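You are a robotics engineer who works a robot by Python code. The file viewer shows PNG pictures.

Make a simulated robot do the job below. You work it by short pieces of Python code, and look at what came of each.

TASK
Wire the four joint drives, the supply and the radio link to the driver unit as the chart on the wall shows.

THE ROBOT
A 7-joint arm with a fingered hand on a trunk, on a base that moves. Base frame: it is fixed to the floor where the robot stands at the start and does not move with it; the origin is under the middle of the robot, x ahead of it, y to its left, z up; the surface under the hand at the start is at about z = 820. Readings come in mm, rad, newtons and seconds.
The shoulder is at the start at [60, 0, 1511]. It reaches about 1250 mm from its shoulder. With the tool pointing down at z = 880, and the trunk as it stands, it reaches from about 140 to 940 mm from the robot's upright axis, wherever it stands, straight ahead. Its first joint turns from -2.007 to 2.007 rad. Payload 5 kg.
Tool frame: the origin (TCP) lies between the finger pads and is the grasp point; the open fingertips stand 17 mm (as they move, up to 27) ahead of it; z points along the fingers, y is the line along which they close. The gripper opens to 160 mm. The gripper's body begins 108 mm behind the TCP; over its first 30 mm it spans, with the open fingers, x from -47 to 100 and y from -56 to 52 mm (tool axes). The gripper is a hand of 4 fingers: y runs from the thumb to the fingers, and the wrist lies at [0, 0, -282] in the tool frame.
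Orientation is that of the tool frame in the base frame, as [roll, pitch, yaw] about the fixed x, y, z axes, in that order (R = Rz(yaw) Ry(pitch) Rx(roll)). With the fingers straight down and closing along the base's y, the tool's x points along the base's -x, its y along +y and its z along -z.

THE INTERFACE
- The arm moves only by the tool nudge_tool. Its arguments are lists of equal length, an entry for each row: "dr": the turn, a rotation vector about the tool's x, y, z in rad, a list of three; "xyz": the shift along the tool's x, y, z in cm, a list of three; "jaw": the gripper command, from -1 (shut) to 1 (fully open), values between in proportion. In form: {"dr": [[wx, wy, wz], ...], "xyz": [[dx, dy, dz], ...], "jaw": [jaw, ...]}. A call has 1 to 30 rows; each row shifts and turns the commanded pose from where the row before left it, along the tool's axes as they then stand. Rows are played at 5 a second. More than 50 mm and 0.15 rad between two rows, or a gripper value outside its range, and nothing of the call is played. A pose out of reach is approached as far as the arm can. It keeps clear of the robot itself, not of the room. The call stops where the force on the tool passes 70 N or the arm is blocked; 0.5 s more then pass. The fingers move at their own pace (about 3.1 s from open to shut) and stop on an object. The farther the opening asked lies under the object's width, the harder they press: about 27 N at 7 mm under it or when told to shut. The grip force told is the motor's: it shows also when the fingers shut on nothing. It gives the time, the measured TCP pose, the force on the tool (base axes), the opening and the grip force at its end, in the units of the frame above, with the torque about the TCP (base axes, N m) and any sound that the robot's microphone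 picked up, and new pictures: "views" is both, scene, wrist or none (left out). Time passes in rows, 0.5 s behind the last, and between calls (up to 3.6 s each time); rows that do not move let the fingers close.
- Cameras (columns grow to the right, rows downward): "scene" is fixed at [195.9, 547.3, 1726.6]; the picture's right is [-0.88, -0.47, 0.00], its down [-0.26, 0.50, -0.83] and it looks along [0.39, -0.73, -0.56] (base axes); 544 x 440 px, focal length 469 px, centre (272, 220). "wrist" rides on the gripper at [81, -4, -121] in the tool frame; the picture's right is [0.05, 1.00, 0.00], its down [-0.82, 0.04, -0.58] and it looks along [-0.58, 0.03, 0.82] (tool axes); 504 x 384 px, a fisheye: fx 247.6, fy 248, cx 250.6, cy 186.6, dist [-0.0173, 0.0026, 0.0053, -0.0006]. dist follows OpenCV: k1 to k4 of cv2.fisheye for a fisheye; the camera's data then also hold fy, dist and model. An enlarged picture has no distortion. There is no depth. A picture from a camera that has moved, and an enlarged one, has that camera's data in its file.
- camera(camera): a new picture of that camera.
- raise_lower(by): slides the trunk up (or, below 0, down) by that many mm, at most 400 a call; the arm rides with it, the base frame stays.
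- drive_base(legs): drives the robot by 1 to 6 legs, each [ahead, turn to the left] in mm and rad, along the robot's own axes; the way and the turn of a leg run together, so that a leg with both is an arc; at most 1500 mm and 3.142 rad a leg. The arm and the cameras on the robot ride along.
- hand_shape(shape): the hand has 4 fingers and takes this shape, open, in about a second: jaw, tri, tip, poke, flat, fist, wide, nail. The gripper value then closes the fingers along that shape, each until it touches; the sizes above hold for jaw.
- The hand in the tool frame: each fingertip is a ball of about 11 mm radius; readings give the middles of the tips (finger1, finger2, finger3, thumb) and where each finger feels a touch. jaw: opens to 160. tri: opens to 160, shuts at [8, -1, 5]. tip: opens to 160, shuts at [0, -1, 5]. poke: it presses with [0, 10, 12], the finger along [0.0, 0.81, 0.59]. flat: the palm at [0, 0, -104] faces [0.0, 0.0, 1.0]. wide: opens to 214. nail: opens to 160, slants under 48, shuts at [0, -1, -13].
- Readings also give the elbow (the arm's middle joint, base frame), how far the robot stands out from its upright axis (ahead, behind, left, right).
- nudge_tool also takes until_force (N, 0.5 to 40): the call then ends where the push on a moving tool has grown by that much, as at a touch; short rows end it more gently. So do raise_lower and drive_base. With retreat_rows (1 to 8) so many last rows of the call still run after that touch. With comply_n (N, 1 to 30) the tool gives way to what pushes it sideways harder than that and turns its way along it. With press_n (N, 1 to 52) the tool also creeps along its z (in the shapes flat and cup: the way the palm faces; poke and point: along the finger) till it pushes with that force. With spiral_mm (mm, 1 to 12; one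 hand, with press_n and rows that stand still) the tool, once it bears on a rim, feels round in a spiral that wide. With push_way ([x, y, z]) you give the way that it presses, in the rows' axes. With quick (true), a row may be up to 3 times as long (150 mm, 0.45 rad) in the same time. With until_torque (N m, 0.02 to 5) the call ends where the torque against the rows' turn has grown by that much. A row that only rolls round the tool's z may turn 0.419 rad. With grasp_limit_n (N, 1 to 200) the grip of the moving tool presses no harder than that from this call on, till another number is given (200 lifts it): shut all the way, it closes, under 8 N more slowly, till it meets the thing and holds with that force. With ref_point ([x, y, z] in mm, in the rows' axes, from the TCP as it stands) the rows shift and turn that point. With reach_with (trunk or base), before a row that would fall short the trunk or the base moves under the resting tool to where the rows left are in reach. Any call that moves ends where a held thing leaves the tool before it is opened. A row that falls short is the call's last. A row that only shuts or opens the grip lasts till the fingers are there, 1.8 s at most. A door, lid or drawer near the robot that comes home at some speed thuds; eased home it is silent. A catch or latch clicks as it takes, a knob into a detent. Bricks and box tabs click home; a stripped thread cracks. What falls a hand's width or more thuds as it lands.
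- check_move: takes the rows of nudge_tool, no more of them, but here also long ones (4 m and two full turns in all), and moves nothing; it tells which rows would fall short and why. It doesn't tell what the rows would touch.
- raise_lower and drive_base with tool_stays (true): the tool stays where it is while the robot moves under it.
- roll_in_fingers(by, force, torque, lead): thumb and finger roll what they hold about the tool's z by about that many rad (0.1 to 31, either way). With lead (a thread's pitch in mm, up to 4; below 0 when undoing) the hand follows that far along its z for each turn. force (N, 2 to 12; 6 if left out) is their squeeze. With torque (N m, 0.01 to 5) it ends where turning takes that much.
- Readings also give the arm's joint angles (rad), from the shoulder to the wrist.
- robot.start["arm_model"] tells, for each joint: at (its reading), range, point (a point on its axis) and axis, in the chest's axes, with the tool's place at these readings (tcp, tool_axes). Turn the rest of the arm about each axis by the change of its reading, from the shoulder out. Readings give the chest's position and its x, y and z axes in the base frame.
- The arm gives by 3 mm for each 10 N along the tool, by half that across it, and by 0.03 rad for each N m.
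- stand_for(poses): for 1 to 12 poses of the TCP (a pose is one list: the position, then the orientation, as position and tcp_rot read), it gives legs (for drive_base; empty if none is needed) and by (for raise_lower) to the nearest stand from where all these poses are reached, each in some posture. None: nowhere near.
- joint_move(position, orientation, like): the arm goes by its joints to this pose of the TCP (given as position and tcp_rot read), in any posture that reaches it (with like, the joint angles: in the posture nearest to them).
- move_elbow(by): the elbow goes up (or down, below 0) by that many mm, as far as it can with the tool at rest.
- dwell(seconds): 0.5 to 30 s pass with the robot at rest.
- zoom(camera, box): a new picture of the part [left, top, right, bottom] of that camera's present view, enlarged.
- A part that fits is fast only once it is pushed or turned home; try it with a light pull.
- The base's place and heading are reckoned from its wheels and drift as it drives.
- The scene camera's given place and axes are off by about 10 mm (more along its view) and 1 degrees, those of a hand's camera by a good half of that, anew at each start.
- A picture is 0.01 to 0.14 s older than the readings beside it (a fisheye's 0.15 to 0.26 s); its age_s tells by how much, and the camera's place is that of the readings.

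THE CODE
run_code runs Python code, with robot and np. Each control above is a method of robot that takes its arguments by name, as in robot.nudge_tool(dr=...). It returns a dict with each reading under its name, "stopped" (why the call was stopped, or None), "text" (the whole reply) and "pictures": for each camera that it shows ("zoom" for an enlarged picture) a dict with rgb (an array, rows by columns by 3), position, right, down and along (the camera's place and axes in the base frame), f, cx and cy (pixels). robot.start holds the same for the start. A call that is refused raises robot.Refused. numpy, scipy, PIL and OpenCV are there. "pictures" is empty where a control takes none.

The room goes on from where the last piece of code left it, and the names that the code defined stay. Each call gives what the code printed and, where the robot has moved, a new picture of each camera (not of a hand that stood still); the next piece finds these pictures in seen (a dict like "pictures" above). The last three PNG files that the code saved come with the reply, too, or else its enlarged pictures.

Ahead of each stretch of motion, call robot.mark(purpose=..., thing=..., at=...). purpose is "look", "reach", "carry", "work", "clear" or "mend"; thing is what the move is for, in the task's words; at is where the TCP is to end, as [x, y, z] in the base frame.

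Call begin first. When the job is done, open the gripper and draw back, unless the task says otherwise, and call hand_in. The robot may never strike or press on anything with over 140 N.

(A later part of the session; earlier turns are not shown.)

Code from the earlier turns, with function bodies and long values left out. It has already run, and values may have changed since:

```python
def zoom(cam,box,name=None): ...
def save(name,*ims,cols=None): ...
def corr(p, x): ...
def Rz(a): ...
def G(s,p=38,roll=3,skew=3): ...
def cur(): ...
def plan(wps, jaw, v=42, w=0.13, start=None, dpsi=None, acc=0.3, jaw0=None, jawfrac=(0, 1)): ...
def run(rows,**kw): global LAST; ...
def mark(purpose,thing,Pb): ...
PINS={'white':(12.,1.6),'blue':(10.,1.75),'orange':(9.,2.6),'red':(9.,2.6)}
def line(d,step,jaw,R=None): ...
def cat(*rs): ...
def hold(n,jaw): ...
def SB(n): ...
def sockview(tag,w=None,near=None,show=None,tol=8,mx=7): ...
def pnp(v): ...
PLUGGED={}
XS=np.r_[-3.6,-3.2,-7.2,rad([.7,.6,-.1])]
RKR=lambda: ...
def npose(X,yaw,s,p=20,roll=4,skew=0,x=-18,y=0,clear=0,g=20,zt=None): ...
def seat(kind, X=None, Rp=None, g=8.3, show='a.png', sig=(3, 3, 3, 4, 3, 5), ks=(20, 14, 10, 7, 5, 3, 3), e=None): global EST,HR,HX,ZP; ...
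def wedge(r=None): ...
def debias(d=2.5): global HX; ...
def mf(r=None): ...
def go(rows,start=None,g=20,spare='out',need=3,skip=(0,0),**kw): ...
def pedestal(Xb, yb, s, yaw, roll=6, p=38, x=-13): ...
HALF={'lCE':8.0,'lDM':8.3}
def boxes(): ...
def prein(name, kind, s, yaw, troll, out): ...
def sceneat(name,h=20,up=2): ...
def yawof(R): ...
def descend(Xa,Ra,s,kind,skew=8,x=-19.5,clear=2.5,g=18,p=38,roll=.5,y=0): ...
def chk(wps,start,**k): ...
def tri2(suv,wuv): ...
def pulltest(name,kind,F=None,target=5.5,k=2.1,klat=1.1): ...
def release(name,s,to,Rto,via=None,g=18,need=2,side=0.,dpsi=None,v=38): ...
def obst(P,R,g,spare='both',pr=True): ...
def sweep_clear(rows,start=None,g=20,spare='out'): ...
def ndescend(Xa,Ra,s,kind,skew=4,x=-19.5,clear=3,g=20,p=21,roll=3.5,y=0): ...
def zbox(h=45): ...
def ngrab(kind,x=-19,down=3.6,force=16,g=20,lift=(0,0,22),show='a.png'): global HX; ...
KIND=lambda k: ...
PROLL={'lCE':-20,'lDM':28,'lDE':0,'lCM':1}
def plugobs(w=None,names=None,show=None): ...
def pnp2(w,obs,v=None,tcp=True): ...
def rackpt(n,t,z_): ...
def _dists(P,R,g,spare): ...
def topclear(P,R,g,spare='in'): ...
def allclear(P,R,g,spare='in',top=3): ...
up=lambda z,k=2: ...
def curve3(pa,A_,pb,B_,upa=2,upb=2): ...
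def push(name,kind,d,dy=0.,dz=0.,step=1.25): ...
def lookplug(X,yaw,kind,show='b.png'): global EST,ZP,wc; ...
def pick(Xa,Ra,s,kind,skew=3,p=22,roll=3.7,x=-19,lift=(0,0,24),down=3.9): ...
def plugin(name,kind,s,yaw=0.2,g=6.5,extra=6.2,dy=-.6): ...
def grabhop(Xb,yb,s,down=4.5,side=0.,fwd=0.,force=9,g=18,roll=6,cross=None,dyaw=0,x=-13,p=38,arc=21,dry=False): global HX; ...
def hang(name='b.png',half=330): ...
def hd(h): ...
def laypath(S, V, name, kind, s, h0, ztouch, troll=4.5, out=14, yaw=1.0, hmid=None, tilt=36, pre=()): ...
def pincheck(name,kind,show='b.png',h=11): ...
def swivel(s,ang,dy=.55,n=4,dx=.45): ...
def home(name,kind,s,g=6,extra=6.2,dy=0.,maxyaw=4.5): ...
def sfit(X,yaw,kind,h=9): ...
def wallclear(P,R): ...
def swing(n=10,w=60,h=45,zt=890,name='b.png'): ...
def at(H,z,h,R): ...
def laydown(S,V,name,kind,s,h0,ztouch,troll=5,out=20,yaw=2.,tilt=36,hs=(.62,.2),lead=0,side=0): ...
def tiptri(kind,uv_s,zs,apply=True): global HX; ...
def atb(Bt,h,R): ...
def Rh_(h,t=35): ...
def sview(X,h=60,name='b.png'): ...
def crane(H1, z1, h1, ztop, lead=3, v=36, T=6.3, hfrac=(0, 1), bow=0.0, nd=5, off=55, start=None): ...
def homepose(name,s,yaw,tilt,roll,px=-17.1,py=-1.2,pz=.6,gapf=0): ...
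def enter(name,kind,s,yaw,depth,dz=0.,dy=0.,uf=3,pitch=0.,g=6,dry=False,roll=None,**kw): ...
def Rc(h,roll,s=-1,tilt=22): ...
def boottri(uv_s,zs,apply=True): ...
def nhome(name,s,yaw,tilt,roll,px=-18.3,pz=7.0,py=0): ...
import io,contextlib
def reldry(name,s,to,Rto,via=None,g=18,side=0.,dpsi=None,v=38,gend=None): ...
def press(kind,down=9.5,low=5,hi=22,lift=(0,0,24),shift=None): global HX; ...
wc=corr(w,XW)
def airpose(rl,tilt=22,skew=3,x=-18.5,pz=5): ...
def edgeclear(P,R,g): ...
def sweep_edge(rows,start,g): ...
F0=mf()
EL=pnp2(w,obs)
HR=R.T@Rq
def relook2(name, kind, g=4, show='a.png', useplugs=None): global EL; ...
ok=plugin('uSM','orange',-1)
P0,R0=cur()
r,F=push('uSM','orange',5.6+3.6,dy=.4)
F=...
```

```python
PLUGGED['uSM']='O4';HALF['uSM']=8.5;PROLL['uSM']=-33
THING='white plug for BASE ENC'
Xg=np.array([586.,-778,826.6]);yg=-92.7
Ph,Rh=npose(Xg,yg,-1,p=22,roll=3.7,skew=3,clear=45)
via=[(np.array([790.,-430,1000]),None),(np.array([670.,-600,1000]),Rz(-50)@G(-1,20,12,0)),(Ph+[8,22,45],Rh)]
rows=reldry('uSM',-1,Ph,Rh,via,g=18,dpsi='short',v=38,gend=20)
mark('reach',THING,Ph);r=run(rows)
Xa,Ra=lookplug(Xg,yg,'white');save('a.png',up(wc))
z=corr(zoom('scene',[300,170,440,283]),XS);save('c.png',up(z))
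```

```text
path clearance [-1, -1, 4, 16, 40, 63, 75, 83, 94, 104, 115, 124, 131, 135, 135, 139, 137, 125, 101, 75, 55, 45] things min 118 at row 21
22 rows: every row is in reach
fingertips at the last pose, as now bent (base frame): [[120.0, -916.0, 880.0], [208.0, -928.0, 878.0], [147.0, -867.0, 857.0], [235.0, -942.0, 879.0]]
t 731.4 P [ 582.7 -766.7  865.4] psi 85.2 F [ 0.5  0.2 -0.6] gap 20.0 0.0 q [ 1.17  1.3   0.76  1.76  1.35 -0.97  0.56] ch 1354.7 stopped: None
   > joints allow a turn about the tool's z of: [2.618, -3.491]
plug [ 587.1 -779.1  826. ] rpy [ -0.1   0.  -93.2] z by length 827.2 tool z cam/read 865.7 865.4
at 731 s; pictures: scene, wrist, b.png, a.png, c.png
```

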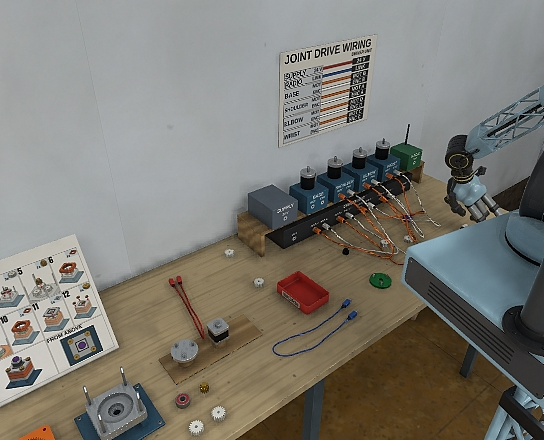

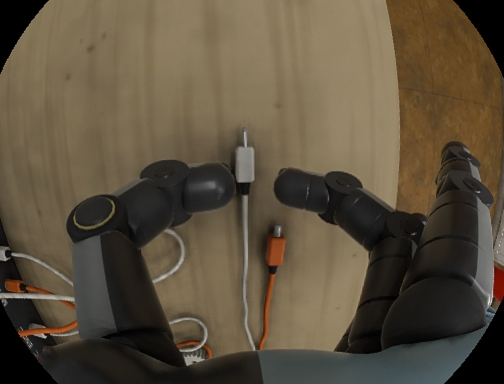

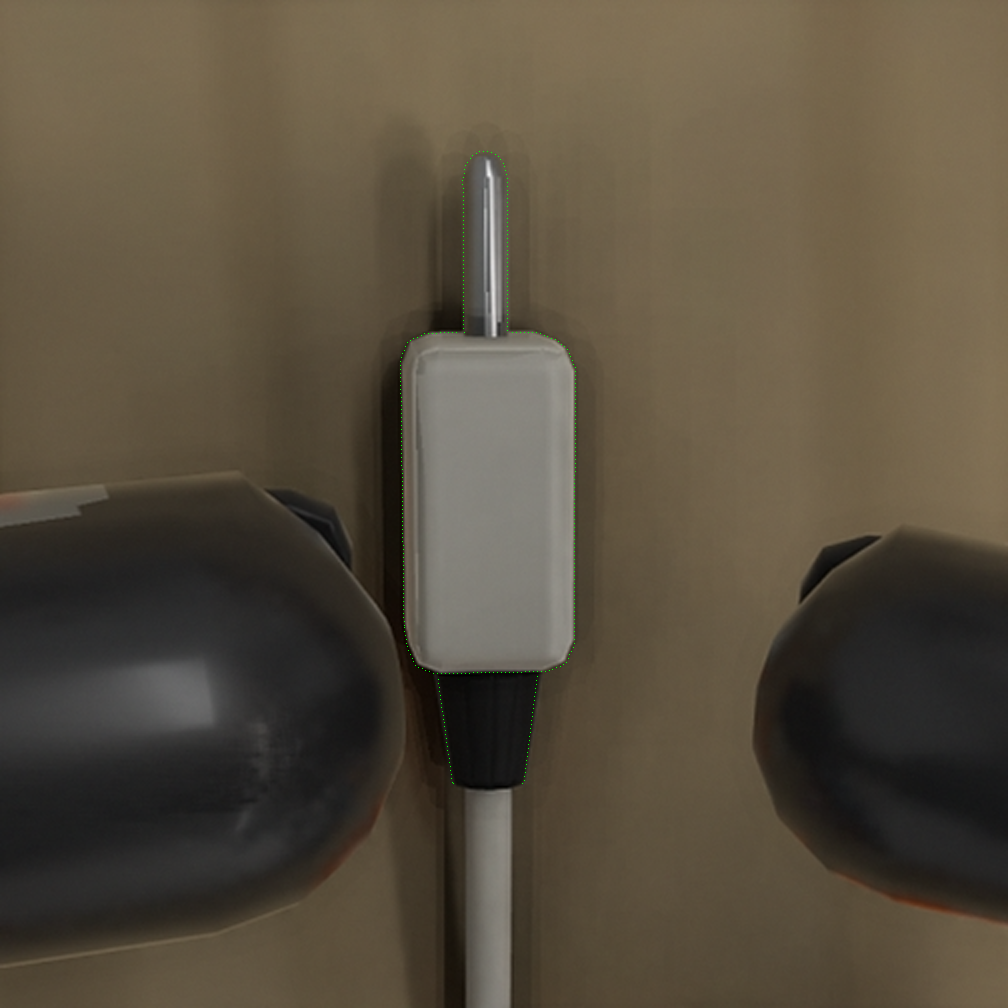

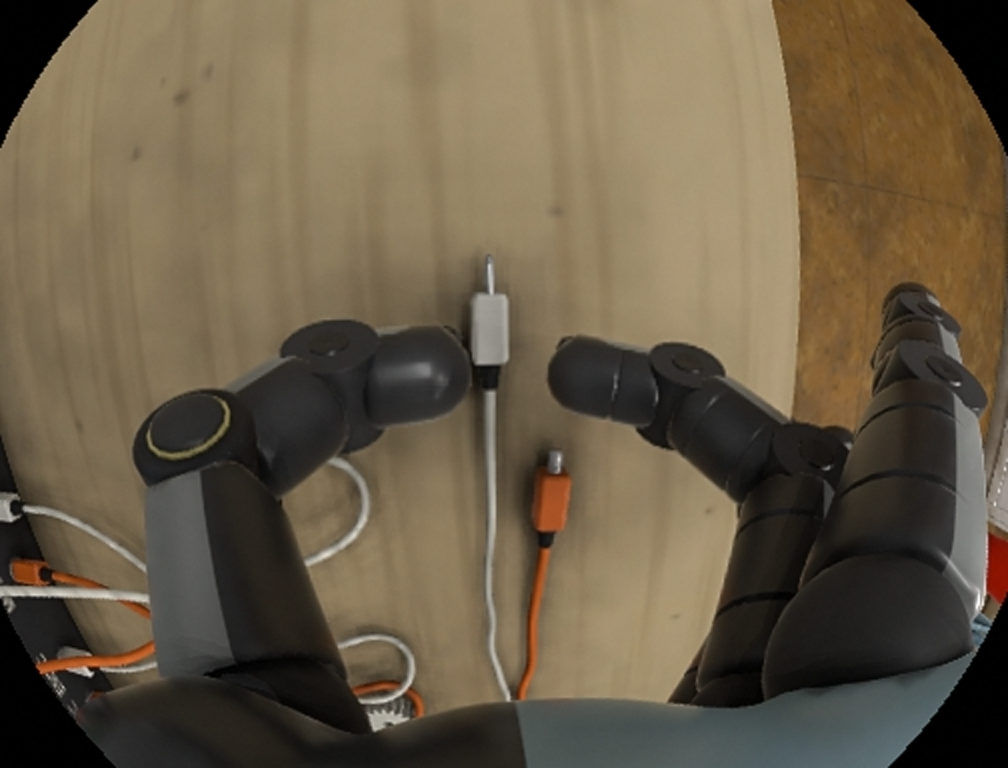

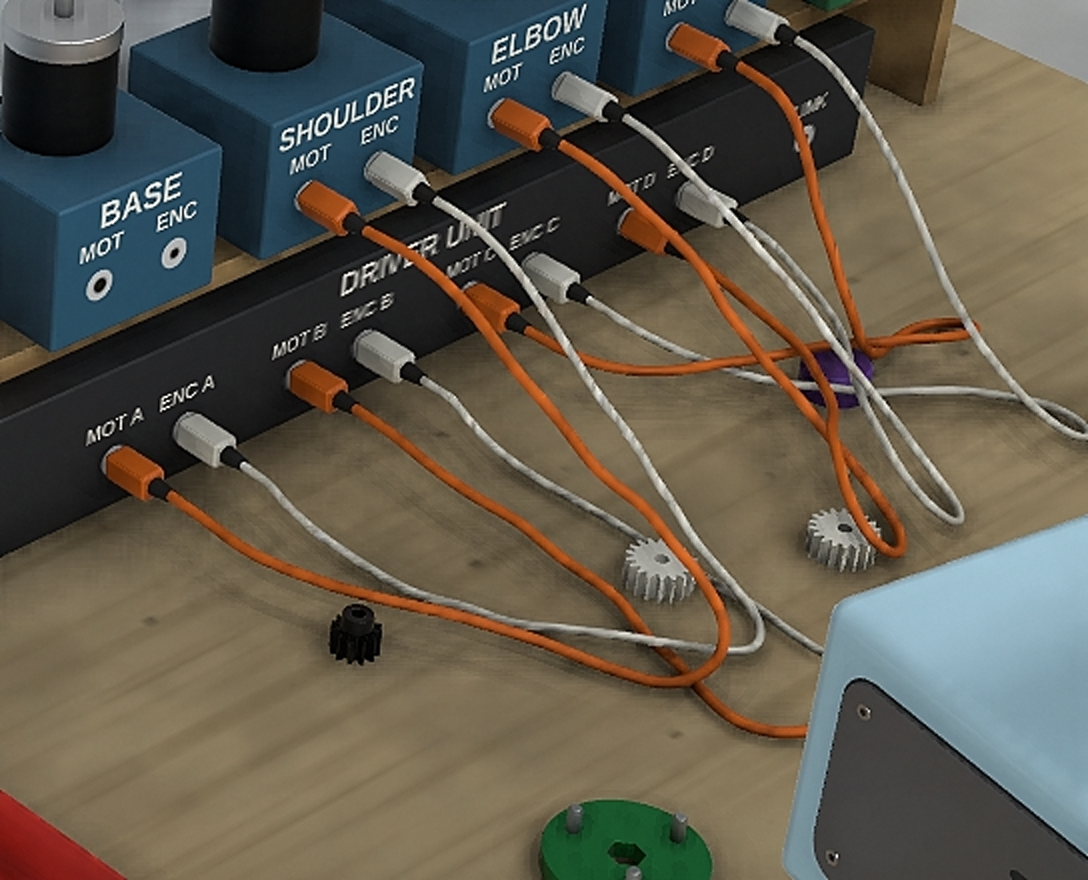

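```python
out=pick(Xa,Ra,-1,'white',x=-18.5)
if out is not None:
    for rl in (27,30,33,36,39):
        Pt,Rt=prein('uBE','white',-1,.5,rl,-13.9);print(rl,allclear(Pt,Rt,7,'in',top=5))
```

```text
path clearance [40, 31, 17, 8, 3] things min 103 at row 4
t 732.8 P [ 584.4 -764.5  824.5] psi 84.5 F [ 0.4 -0.8 -0.4] gap 20.0 0.0 q [ 1.16  1.36  0.73  1.72  1.3  -0.95  0.6 ] ch 1352.8 stopped: None
   > joints allow a turn about the tool's z of: [2.618, -3.665]
plug [ 587.2 -778.5  825.7] rpy [ -0.7   1.  -93.2] | pinch in plug axes [-19.4  -0.6   9.9] tool y in plug axes (skew,roll) 3.0 2.7 tilt 22.7 | tool [ 585.9 -764.   823.7]
t 735.7 P [ 587.2 -765.9  845. ] psi 84.4 F [-0.  -0.4 -0.8] gap 8.0 7.9 q [ 1.16  1.33  0.74  1.73  1.33 -0.96  0.58] ch 1352.8 stopped: None
   > touch: [-, [-0.5, 4.4, -12.1], -, [0.0, -7.6, -13.3]]
   > joints allow a turn about the tool's z of: [2.618, -3.665]
   wedge: f2 x -4 z -4 deg (r 9.2) | th x 1 z 9 deg (r 9.5)
plug [ 588.3 -779.6  849.8] rpy [ -2.1  -0.  -93.8] | pinch in plug axes [-18.   -0.1   7.1] tool y in plug axes (skew,roll) 2.4 1.4 tilt 21.8 | tool [ 587.8 -766.5  844.6]
27 spare/drv60 -6.5, sparenail/drv60 -5.8, sparenail/mot60 1.4, spare/mot60 3.7, th/drv180 5.0
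30 spare/drv60 -2.1, sparenail/drv60 -0.9, sparenail/mot60 1.7, spare/mot60 4.6, th/drv180 5.0
33 spare/drv60 2.2, sparenail/mot60 2.3, sparenail/drv60 4.0, th/drv180 5.0, spare/mot60 5.7
36 sparenail/mot60 3.2, th/drv180 5.0, spare/drv60 6.3, thnail/drv180 6.7, spare/mot60 7.1
39 sparenail/mot60 4.5, th/drv180 5.0, thnail/drv180 6.7, f2nail/drv180 7.8, f2/drv180 8.5
at 736 s; pictures: scene, wrist, a.png
```

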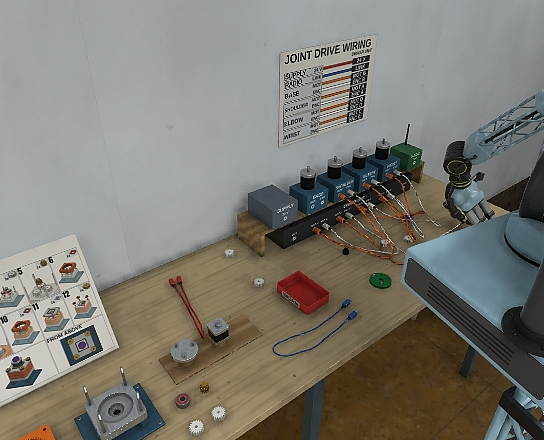

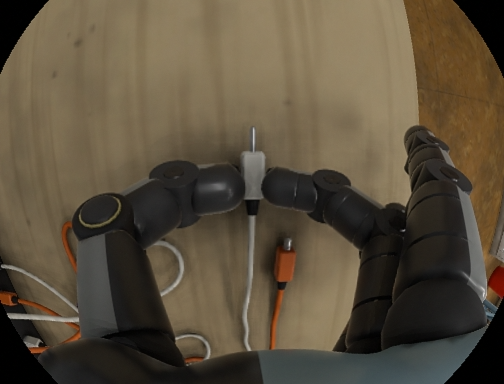

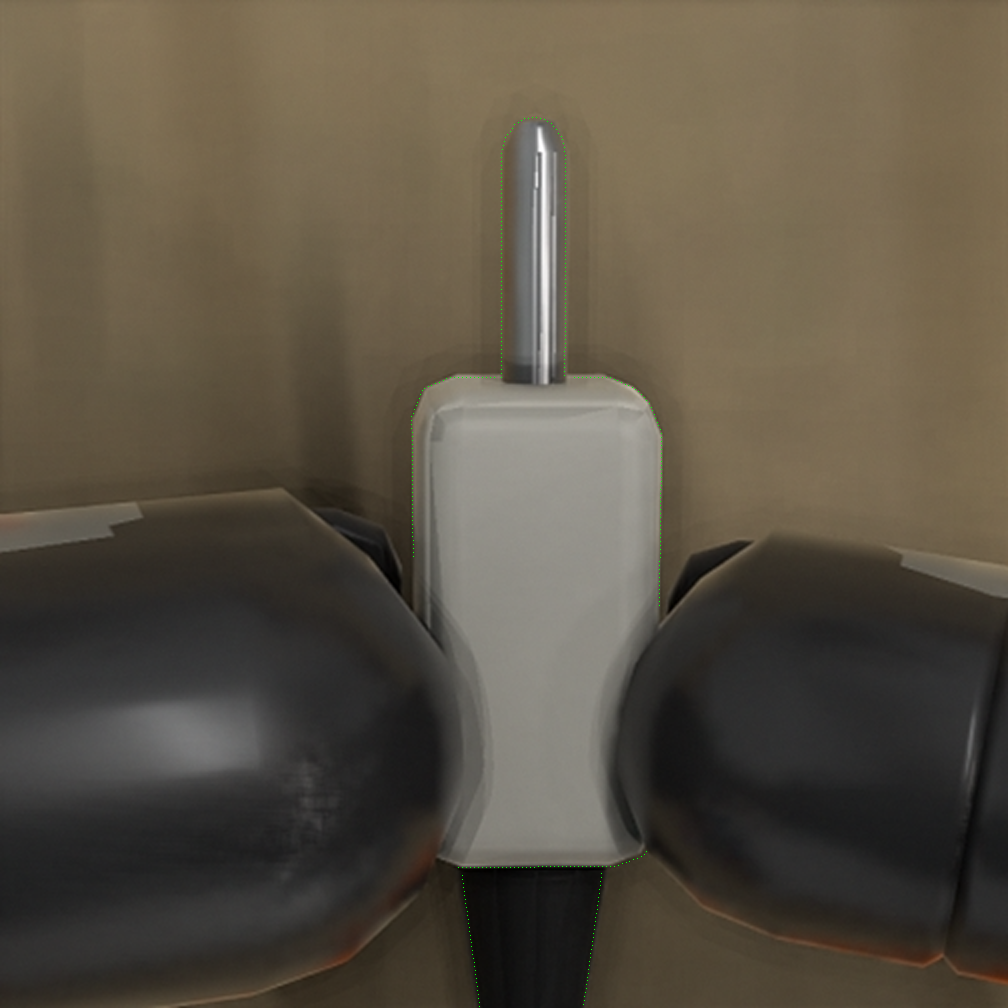

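```python
Pt,Rt=prein('uBE','white',-1,.5,36,13)
wps=[(np.array([594.,-735,925]),Rc(-88,5)),(np.array([612.,-640,1005]),Rc(-65,12)),(np.array([660.,-505,1035]),Rc(-35,22)),(np.array([740.,-400,1000]),Rc(-10,32)),(Pt+[-30,-4,12],Rt),(Pt,Rt)]
rows=plan(wps,-1,v=28,w=.13,acc=.25,dpsi='short')
mark('carry',THING,Pt)
r=go(rows,g=7,spare='in',need=5,grasp_limit_n=27);F0=mf();wedge()
with contextlib.redirect_stdout(io.StringIO()): w,obs=plugobs()
EL=pnp2(w,obs);X,Rp=seat('white',g=7,sig=(2,2,2,3,3,4),ks=(10,7,5,3,3),e=EL);print('tip-socket',X+13.9*Rp[:,0]-SB('uBE'))
z=corr(zoom('scene',[280,160,440,289]),XS);save('c.png',up(z));zs=pincheck('uBE','white',h=16)
```

```text
path clearance [10, 23, 43, 69, 93, 116, 137, 157, 170, 172, 173, 176, 172, 170, 165, 156, 144, 133, 122, 109, 93, 77, 51, 31, 18, 12] things min 98 at row 22
t 741.4 P [ 832.1 -357.8  933.8] psi 183.6 F [-0.1  0.9  0.7] gap 6.6 12.5 q [ 0.42  1.24  0.76  1.96  1.02 -1.25 -0.1 ] ch 1353.8 stopped: None
   > touch: [-, [0.5, 5.7, -12.4], -, [-0.3, -8.3, -12.0]]
   > joints allow a turn about the tool's z of: [3.142, -6.283]
   mean F (bench) [-0.1  0.9  0.7]
   wedge: f2 x 2 z -6 deg (r 8.0) | th x -1 z 9 deg (r 8.6)
pnp2 ['lCE', 'lDM', 'lDE', 'lCM', 'lAE', 'lBE', 'lBM', 'uSE', 'lAM', 'uSM']  cost 12.2 shift [ 1.2 -0.1  0. ] turn [ 0.1  -0.03  0.06]
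plug [ 847.3 -354.9  936.5] rpy [-36.1  -0.9  -1.3] | pinch in plug axes [-18.2   0.1   7.1] tool y in plug axes (skew,roll) 1.8 0.1 tilt 21.5 | tool [ 833.9 -358.2  932.5]
tip-socket [-12.8   0.9  -1.6]
at 741 s; pictures: scene, wrist, a.png, c.png, b.png
```

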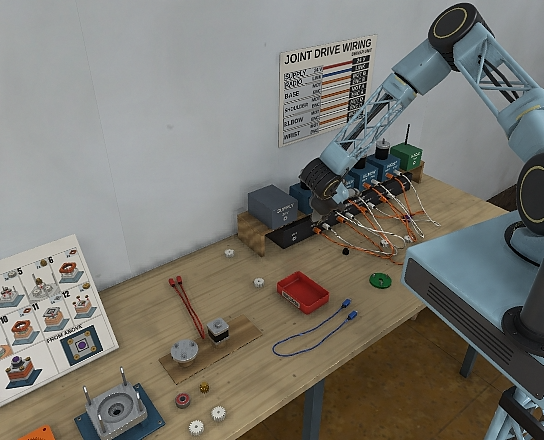

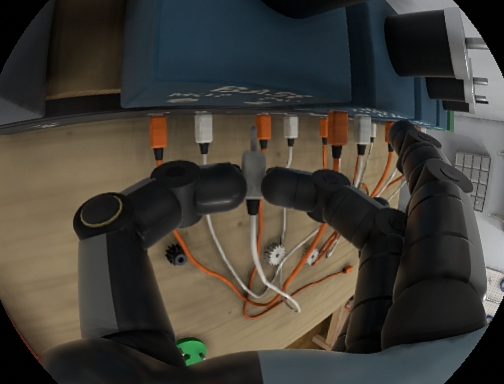

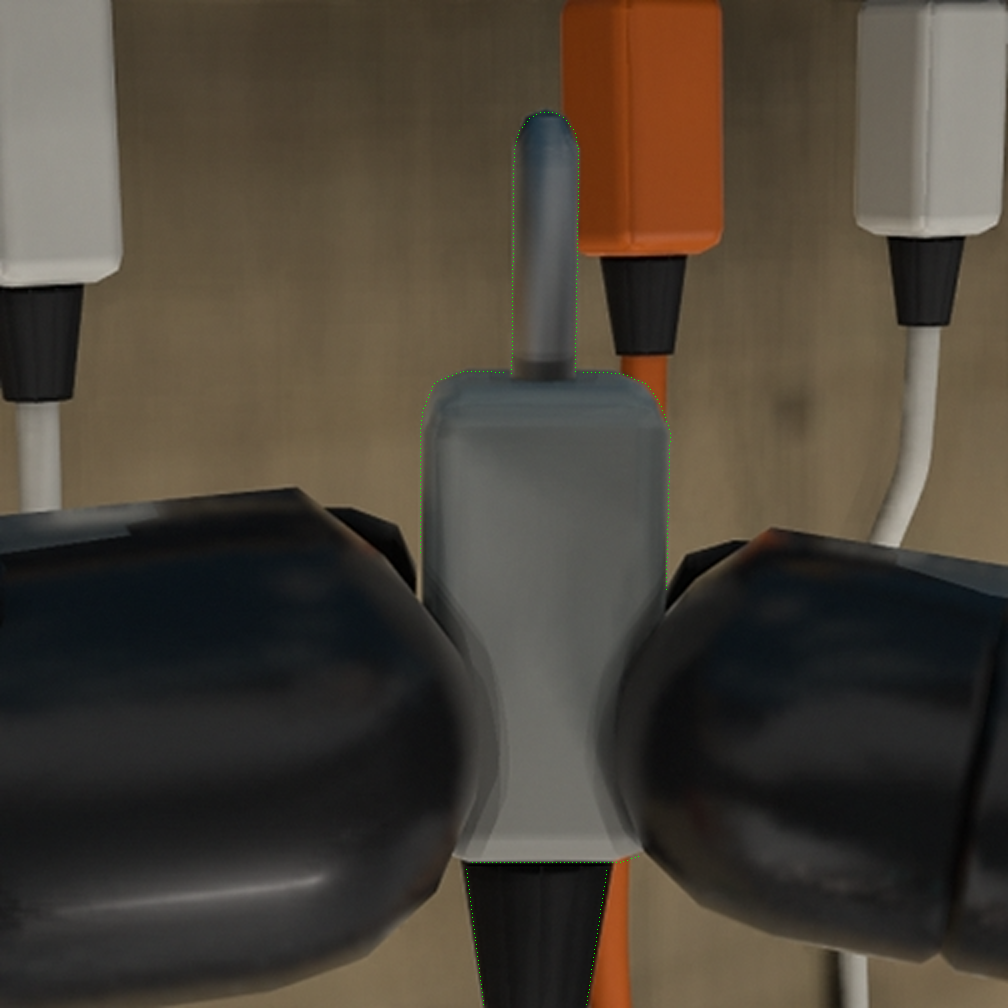

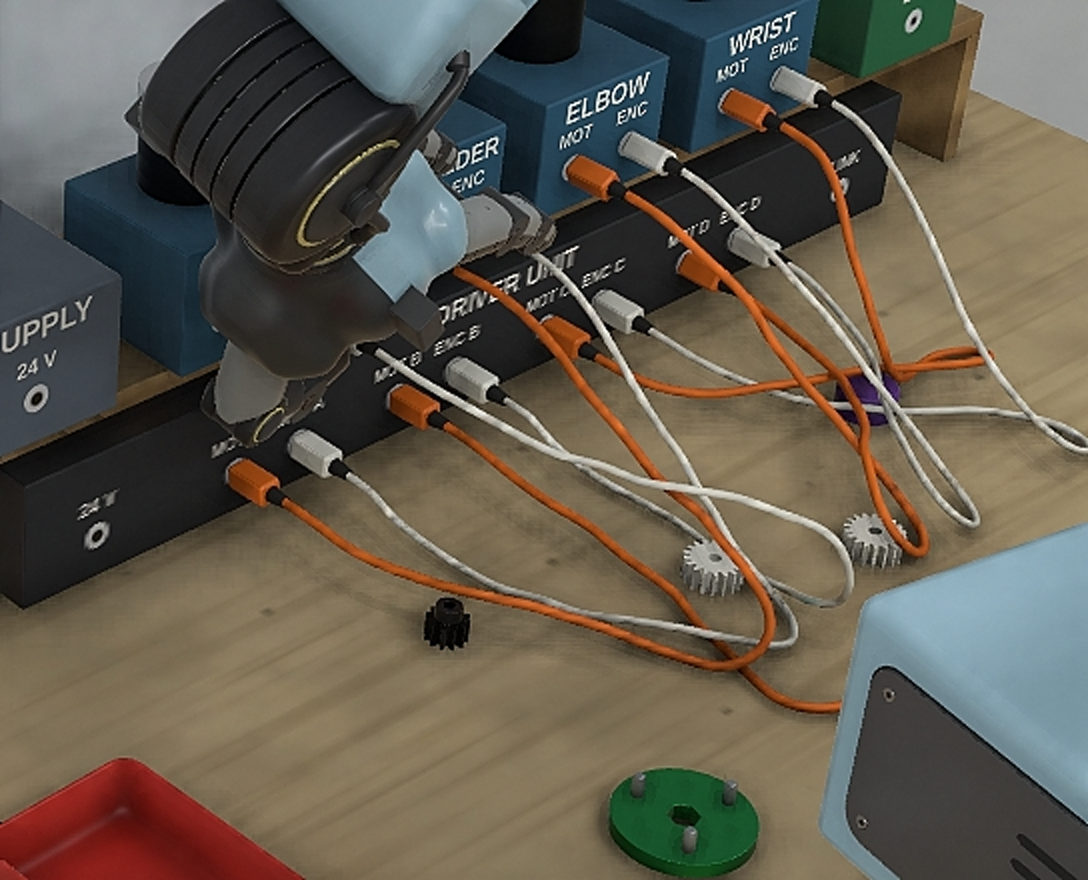

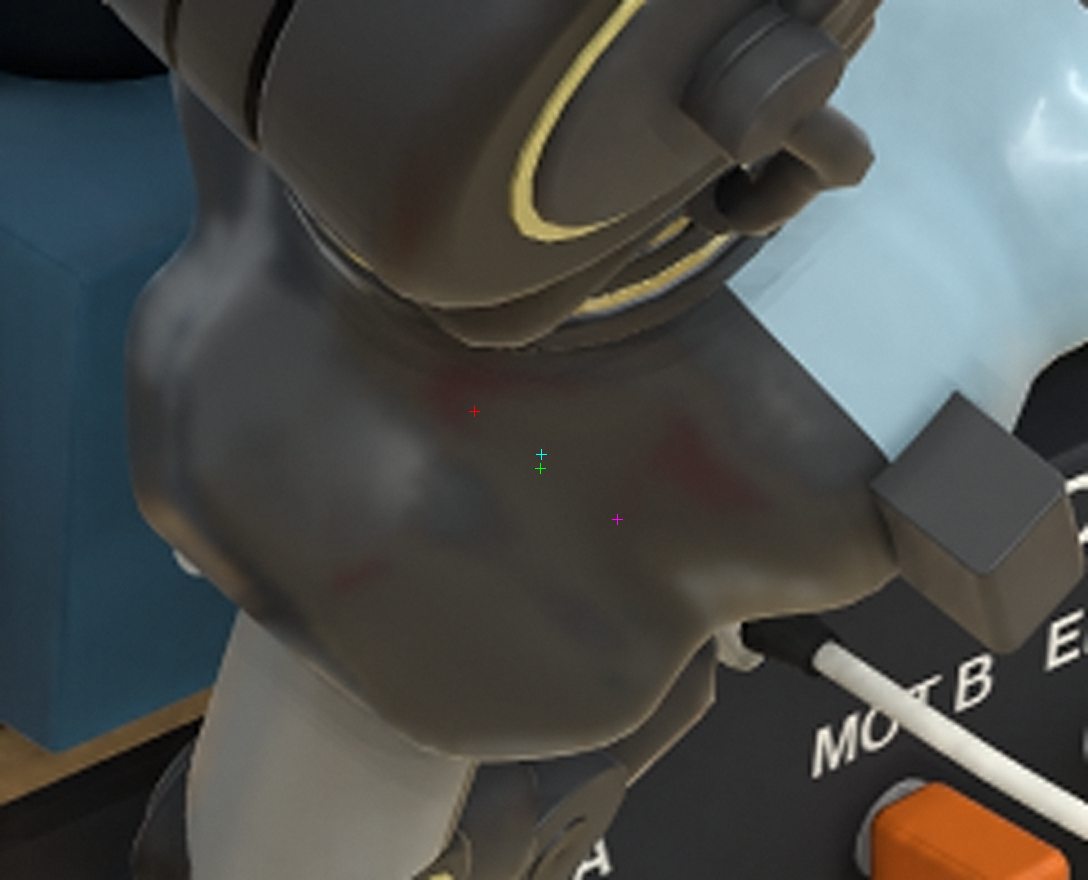

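```python
boottri((823,655),zs,apply=False)
ok=plugin('uBE','white',-1);print(ok)
```

```text
boot by two cameras [ 811.5 -354.4  935.4] [0.11, 0.11] model [ 811.7 -354.1  936. ] along ray 0.7
at the mouth: sparenail/mot60 3.3, spare/drv60 6.0, th/drv180 6.4, spare/mot60 7.3 | home: sparenail/mot60 2.4, th/drv180 5.4, spare/drv60 6.0
t 744.8 P [ 851.3 -358.4  935.4] psi 185.1 F [ 3.1  0.2 -0.5] gap 6.7 27.3 q [ 0.41  1.23  0.76  1.91  1.04 -1.22 -0.17] ch 1353.8 stopped: stopped in row 14: the force on the tool changed by as much as was asked; the commanded pose now lies on the row's line, as far along as the tool got
   > touch: [-, [-0.9, 5.1, -11.5], -, [0.8, -7.6, -11.1]]
   > joints allow a turn about the tool's z of: [3.316, -3.142]
   > stopped in row 14: the force on the tool changed by as much as was asked; the commanded pose now lies on the row's line, as far along as the tool got
   mean F (bench) [ 3.1  0.2 -0.5]
   wedge: f2 x -7 z 0 deg (r 8.6) | th x 4 z 23 deg (r 10.4)
pnp2 ['lCE', 'lDM', 'lDE', 'lCM', 'uEM', 'lAE', 'lBE', 'lBM', 'uSE', 'lAM', 'uSM']  cost 16.1 shift [ 1.1 -0.1 -0.3] turn [0.1  0.02 0.14]
plug [ 866.1 -355.9  938.9] rpy [-35.6  -0.   -0.7] | pinch in plug axes [-18.    0.1   7.1] tool y in plug axes (skew,roll) 1.3 0.5 tilt 21.5 | tool [ 852.9 -359.4  935. ]
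tip-socket [6.1 0.1 0.6] face gap 7.8
t 747.6 P [ 860.2 -358.3  936.1] psi 185.1 F [-11.   -0.9   0.3] gap 6.8 26.8 q [ 0.4   1.24  0.76  1.89  1.06 -1.21 -0.18] ch 1353.3 stopped: None
   > mean force: [-11.33, 4.41, 0.73]
   > touch: [-, [-0.9, 5.0, -10.5], -, [-0.3, -8.3, -12.3]]
   > joints allow a turn about the tool's z of: [3.316, -3.142]
   > heard: snap
   mean F (bench) [-12.1  -0.7   0.7]
pnp2 ['lCE', 'lDM', 'lDE', 'lCM', 'uEM', 'lAE', 'lBE', 'lBM', 'uSE', 'lAM', 'uSM']  cost 36.6 shift [ 1.   0.2 -0.4] turn [ 0.07  0.02 -0.05]
plug [ 873.4 -354.9  939.4] rpy [-35.4   0.1  -0.6] | pinch in plug axes [-17.1   0.1   7. ] tool y in plug axes (skew,roll) 1.3 0.7 tilt 21.5 | tool [ 861.1 -358.5  935.4]
tip-socket [13.3  1.1  1. ] face gap 0.6
t 748.9 P [ 858.  -359.1  936.7] psi 185.1 F [ 5.7  1.4 -0.9] gap 5.8 27.3 q [ 0.41  1.23  0.76  1.89  1.05 -1.21 -0.18] ch 1353.5 stopped: None
   > mean force: [5.49, -1.65, -0.84]
   > touch: [-, [-1.1, 4.9, -10.4], -, [1.0, -7.8, -11.1]]
   > joints allow a turn about the tool's z of: [3.316, -3.142]
   mean F (bench) [ 5.7  0.8 -0.8]
True
at 749 s; pictures: scene, wrist, c.png, b.png, a.png
```

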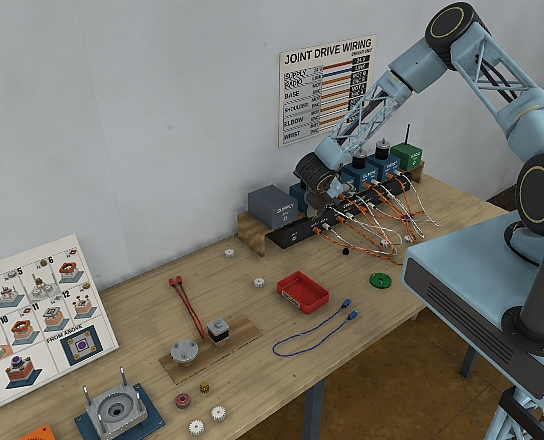

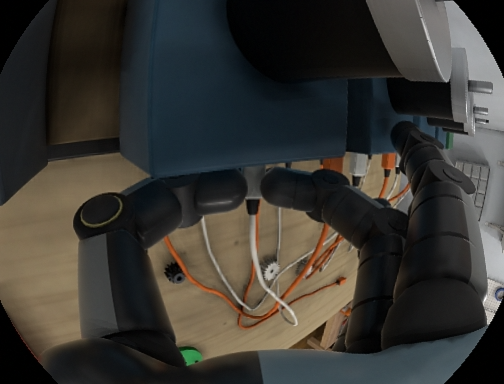

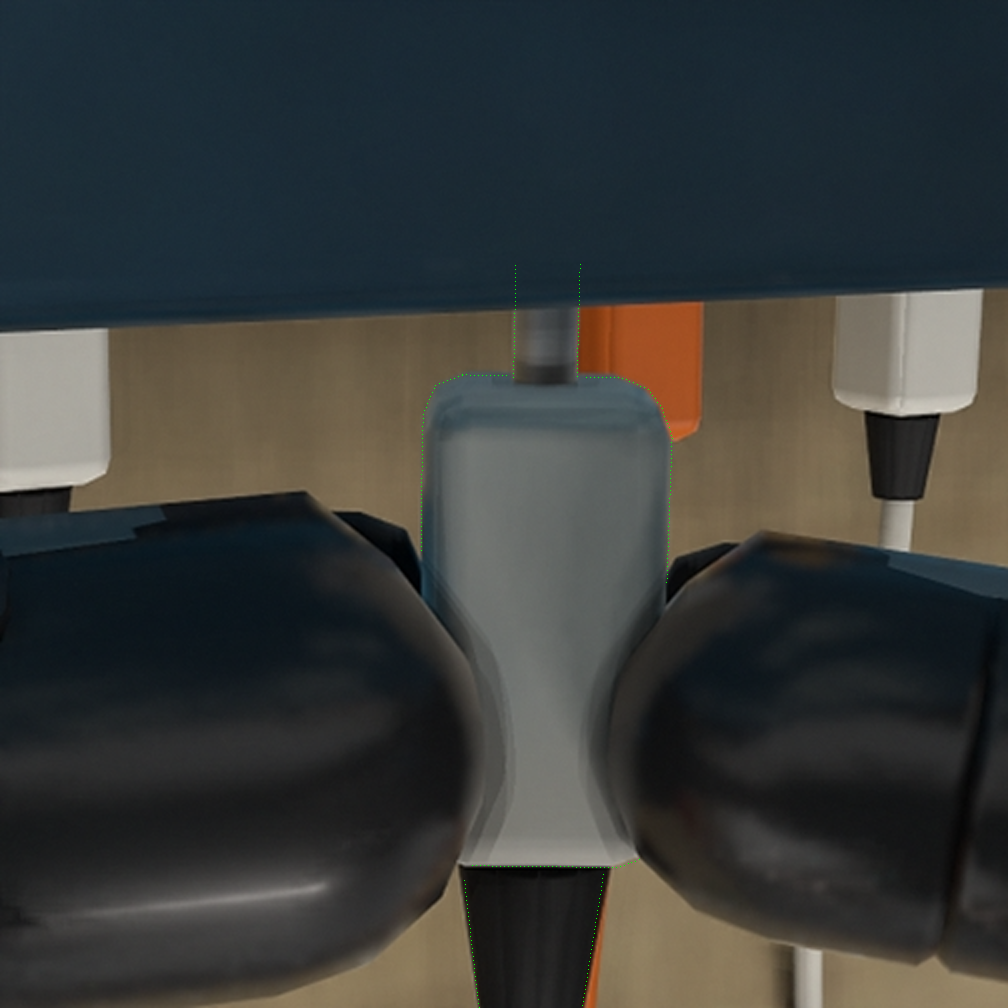

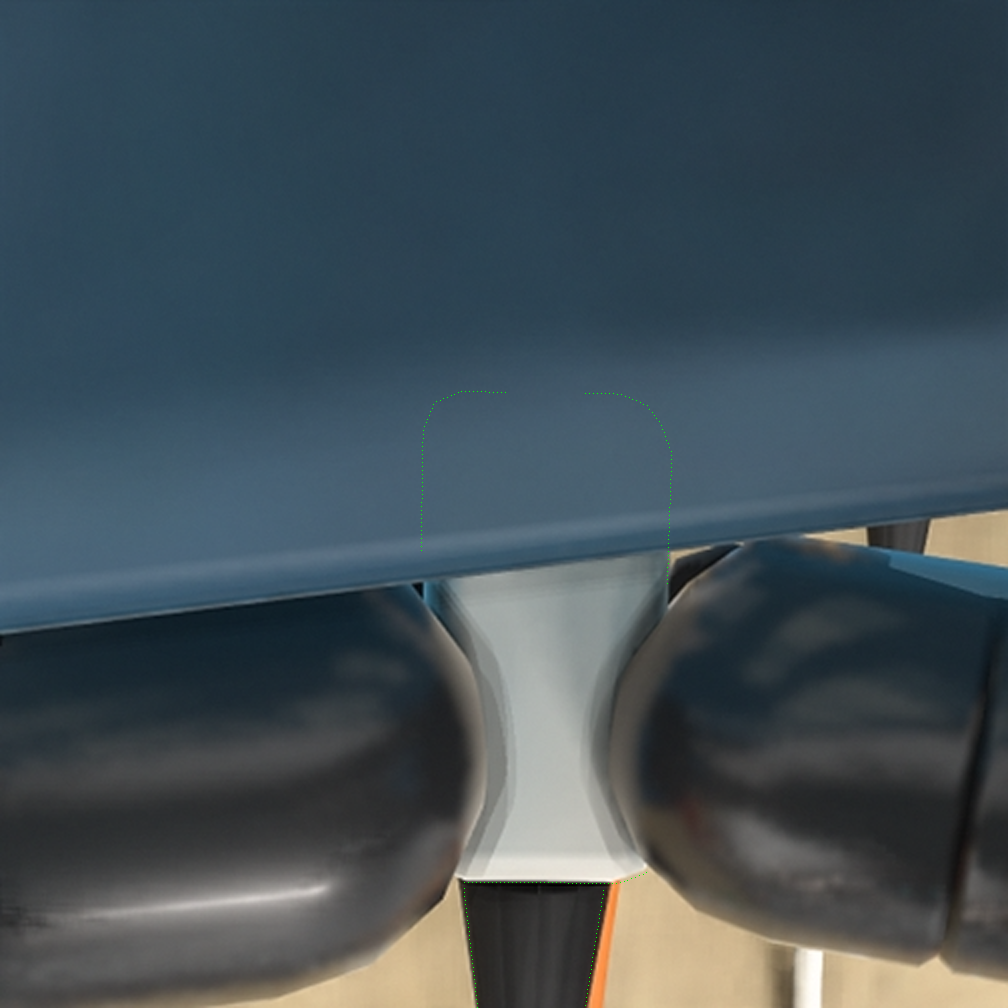

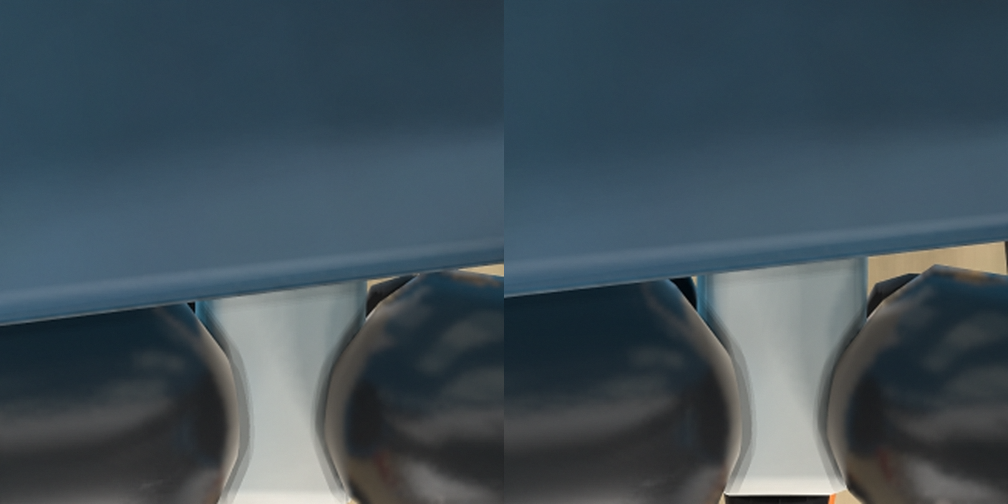

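```python
PLUGGED['uBE']='W4';HALF['uBE']=8.5;PROLL['uBE']=-35
THING='orange plug for BASE MOT'
Xg=np.array([564.,-705,826.6]);yg=-97
Ph,Rh=npose(Xg,yg,-1,p=22,roll=3.7,skew=3,clear=45)
via=[(np.array([790.,-355,1003]),None),(np.array([660.,-520,1005]),Rz(-50)@G(-1,20,12,0)),(Ph+[8,22,48],Rh)]
rows=reldry('uBE',-1,Ph,Rh,via,g=18,dpsi='short',v=38,gend=20)
mark('reach',THING,Ph);r=run(rows)
Xa,Ra=lookplug(Xg,yg,'orange');save('a.png',up(wc))
```

```text
path clearance [-1, 0, 6, 17, 40, 64, 76, 86, 99, 113, 121, 132, 141, 146, 152, 150, 153, 142, 126, 102, 75, 55, 45] things min 94 at row 22
23 rows: every row is in reach
fingertips at the last pose, as now bent (base frame): [[135.0, -837.0, 877.0], [221.0, -854.0, 877.0], [164.0, -790.0, 855.0], [247.0, -870.0, 878.0]]
t 754.0 P [ 565.1 -692.8  863.4] psi 80.9 F [ 0.2 -0.5  0.1] gap 20.1 0.0 q [ 1.16  1.28  0.77  1.91  1.29 -1.02  0.79] ch 1352.7 stopped: None
   > joints allow a turn about the tool's z of: [2.443, -3.84]
plug [ 565.3 -705.3  826.5] rpy [  -0.    -0.1 -100.1] z by length 830.3 tool z cam/read 864.6 863.4
at 754 s; pictures: scene, wrist, b.png, a.png
```

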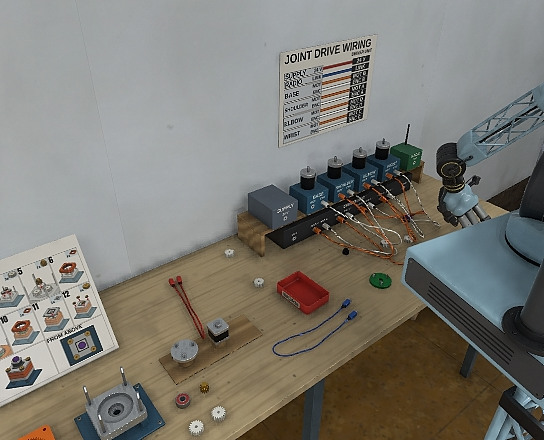

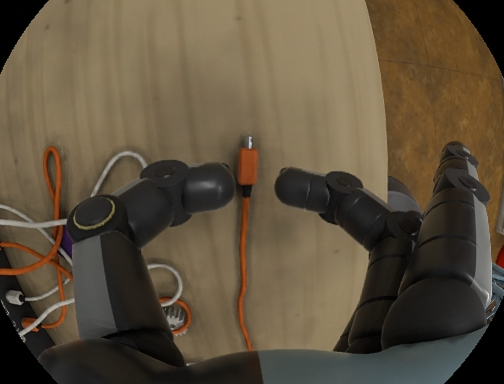

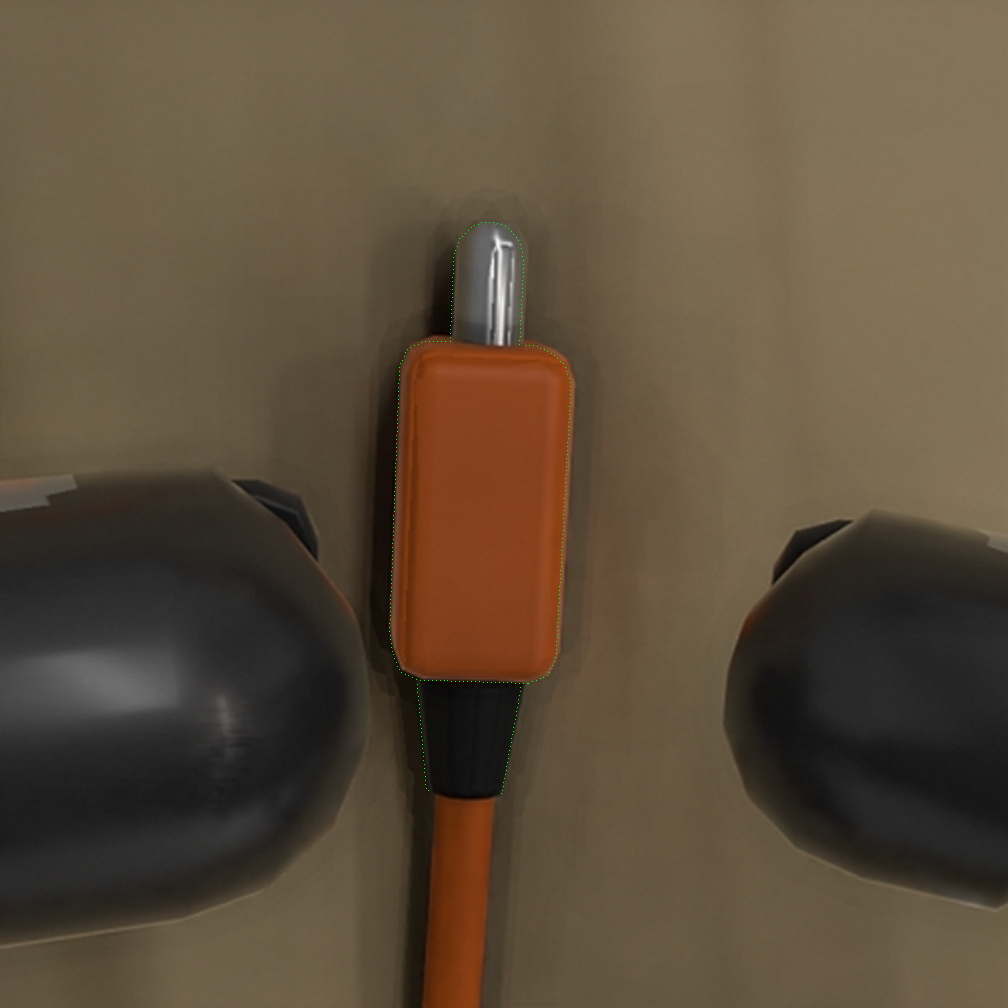

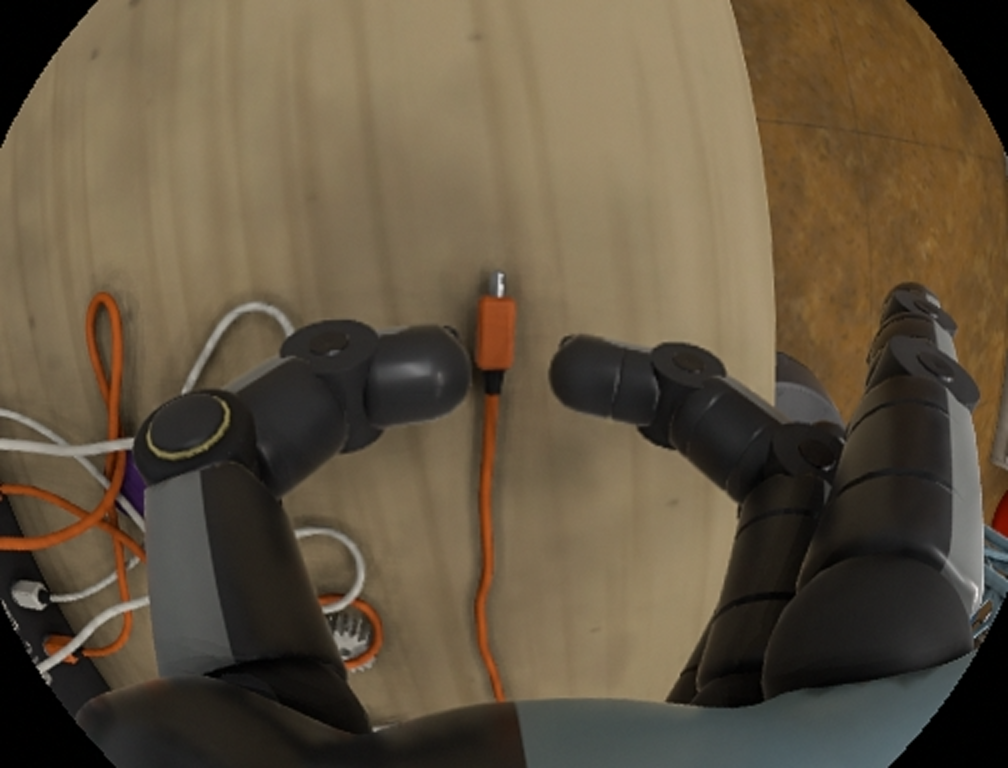

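```python
out=pick(Xa,Ra,-1,'orange',x=-18.8)
if out is not None:
    for rl in (27,30,33,36,39):
        Pt,Rt=prein('uBM','orange',-1,.5,rl,-9.5);print(rl,allclear(Pt,Rt,7,'in',top=5))
```

```text
path clearance [39, 30, 17, 8, 3] things min 75 at row 4
t 755.4 P [ 565.9 -691.4  823. ] psi 77.6 F [ 0.2 -0.7  1.6] gap 20.1 0.0 q [ 1.12  1.35  0.73  1.85  1.28 -1.03  0.85] ch 1352.7 stopped: None
   > touch: [-, -, [-33.6, 118.7, -1.5], -]
   > joints allow a turn about the tool's z of: [2.443, -3.84]
plug [ 564.9 -705.2  826. ] rpy [  -1.3   -0.8 -100. ] | pinch in plug axes [-19.1  -0.2   8.9] tool y in plug axes (skew,roll) 3.1 2.6 tilt 21.4 | tool [ 565.7 -690.9  822.3]
t 758.3 P [ 565.4 -690.8  844.6] psi 77.7 F [ 0.5 -0.6  0.1] gap 7.3 7.1 q [ 1.13  1.32  0.76  1.88  1.3  -1.04  0.84] ch 1352.2 stopped: None
   > touch: [-, [-0.4, 5.2, -12.2], -, [-0.3, -7.9, -12.3]]
   > joints allow a turn about the tool's z of: [2.443, -3.84]
   wedge: f2 x -1 z -6 deg (r 8.9) | th x -3 z 9 deg (r 10.6)
plug [ 565.  -705.3  845.5] rpy [  -2.8   -0.8 -101.4] | pinch in plug axes [-17.9   0.3  10.1] tool y in plug axes (skew,roll) 1.6 0.9 tilt 21.6 | tool [ 566.9 -692.4  843.1]
27 sparenail/drv60 0.6, spare/drv60 3.8, th/drv180 5.1, thnail/drv180 6.7, f2nail/drv180 7.6
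30 sparenail/drv60 3.5, th/drv180 5.1, thnail/drv180 6.7, f2nail/drv180 7.6, spare/drv180 8.0
33 th/drv180 5.1, thnail/drv180 6.7, f2nail/drv180 7.6, f2/drv180 8.2, sparenail/drv60 8.5
36 th/drv180 5.1, thnail/drv180 6.7, f2nail/drv180 7.6, f2/drv180 8.2, spare/drv180 10.2
39 th/drv180 5.1, thnail/drv180 6.7, f2nail/drv180 7.6, f2/drv180 8.2, th/supply 10.4
at 758 s; pictures: scene, wrist, a.png
```

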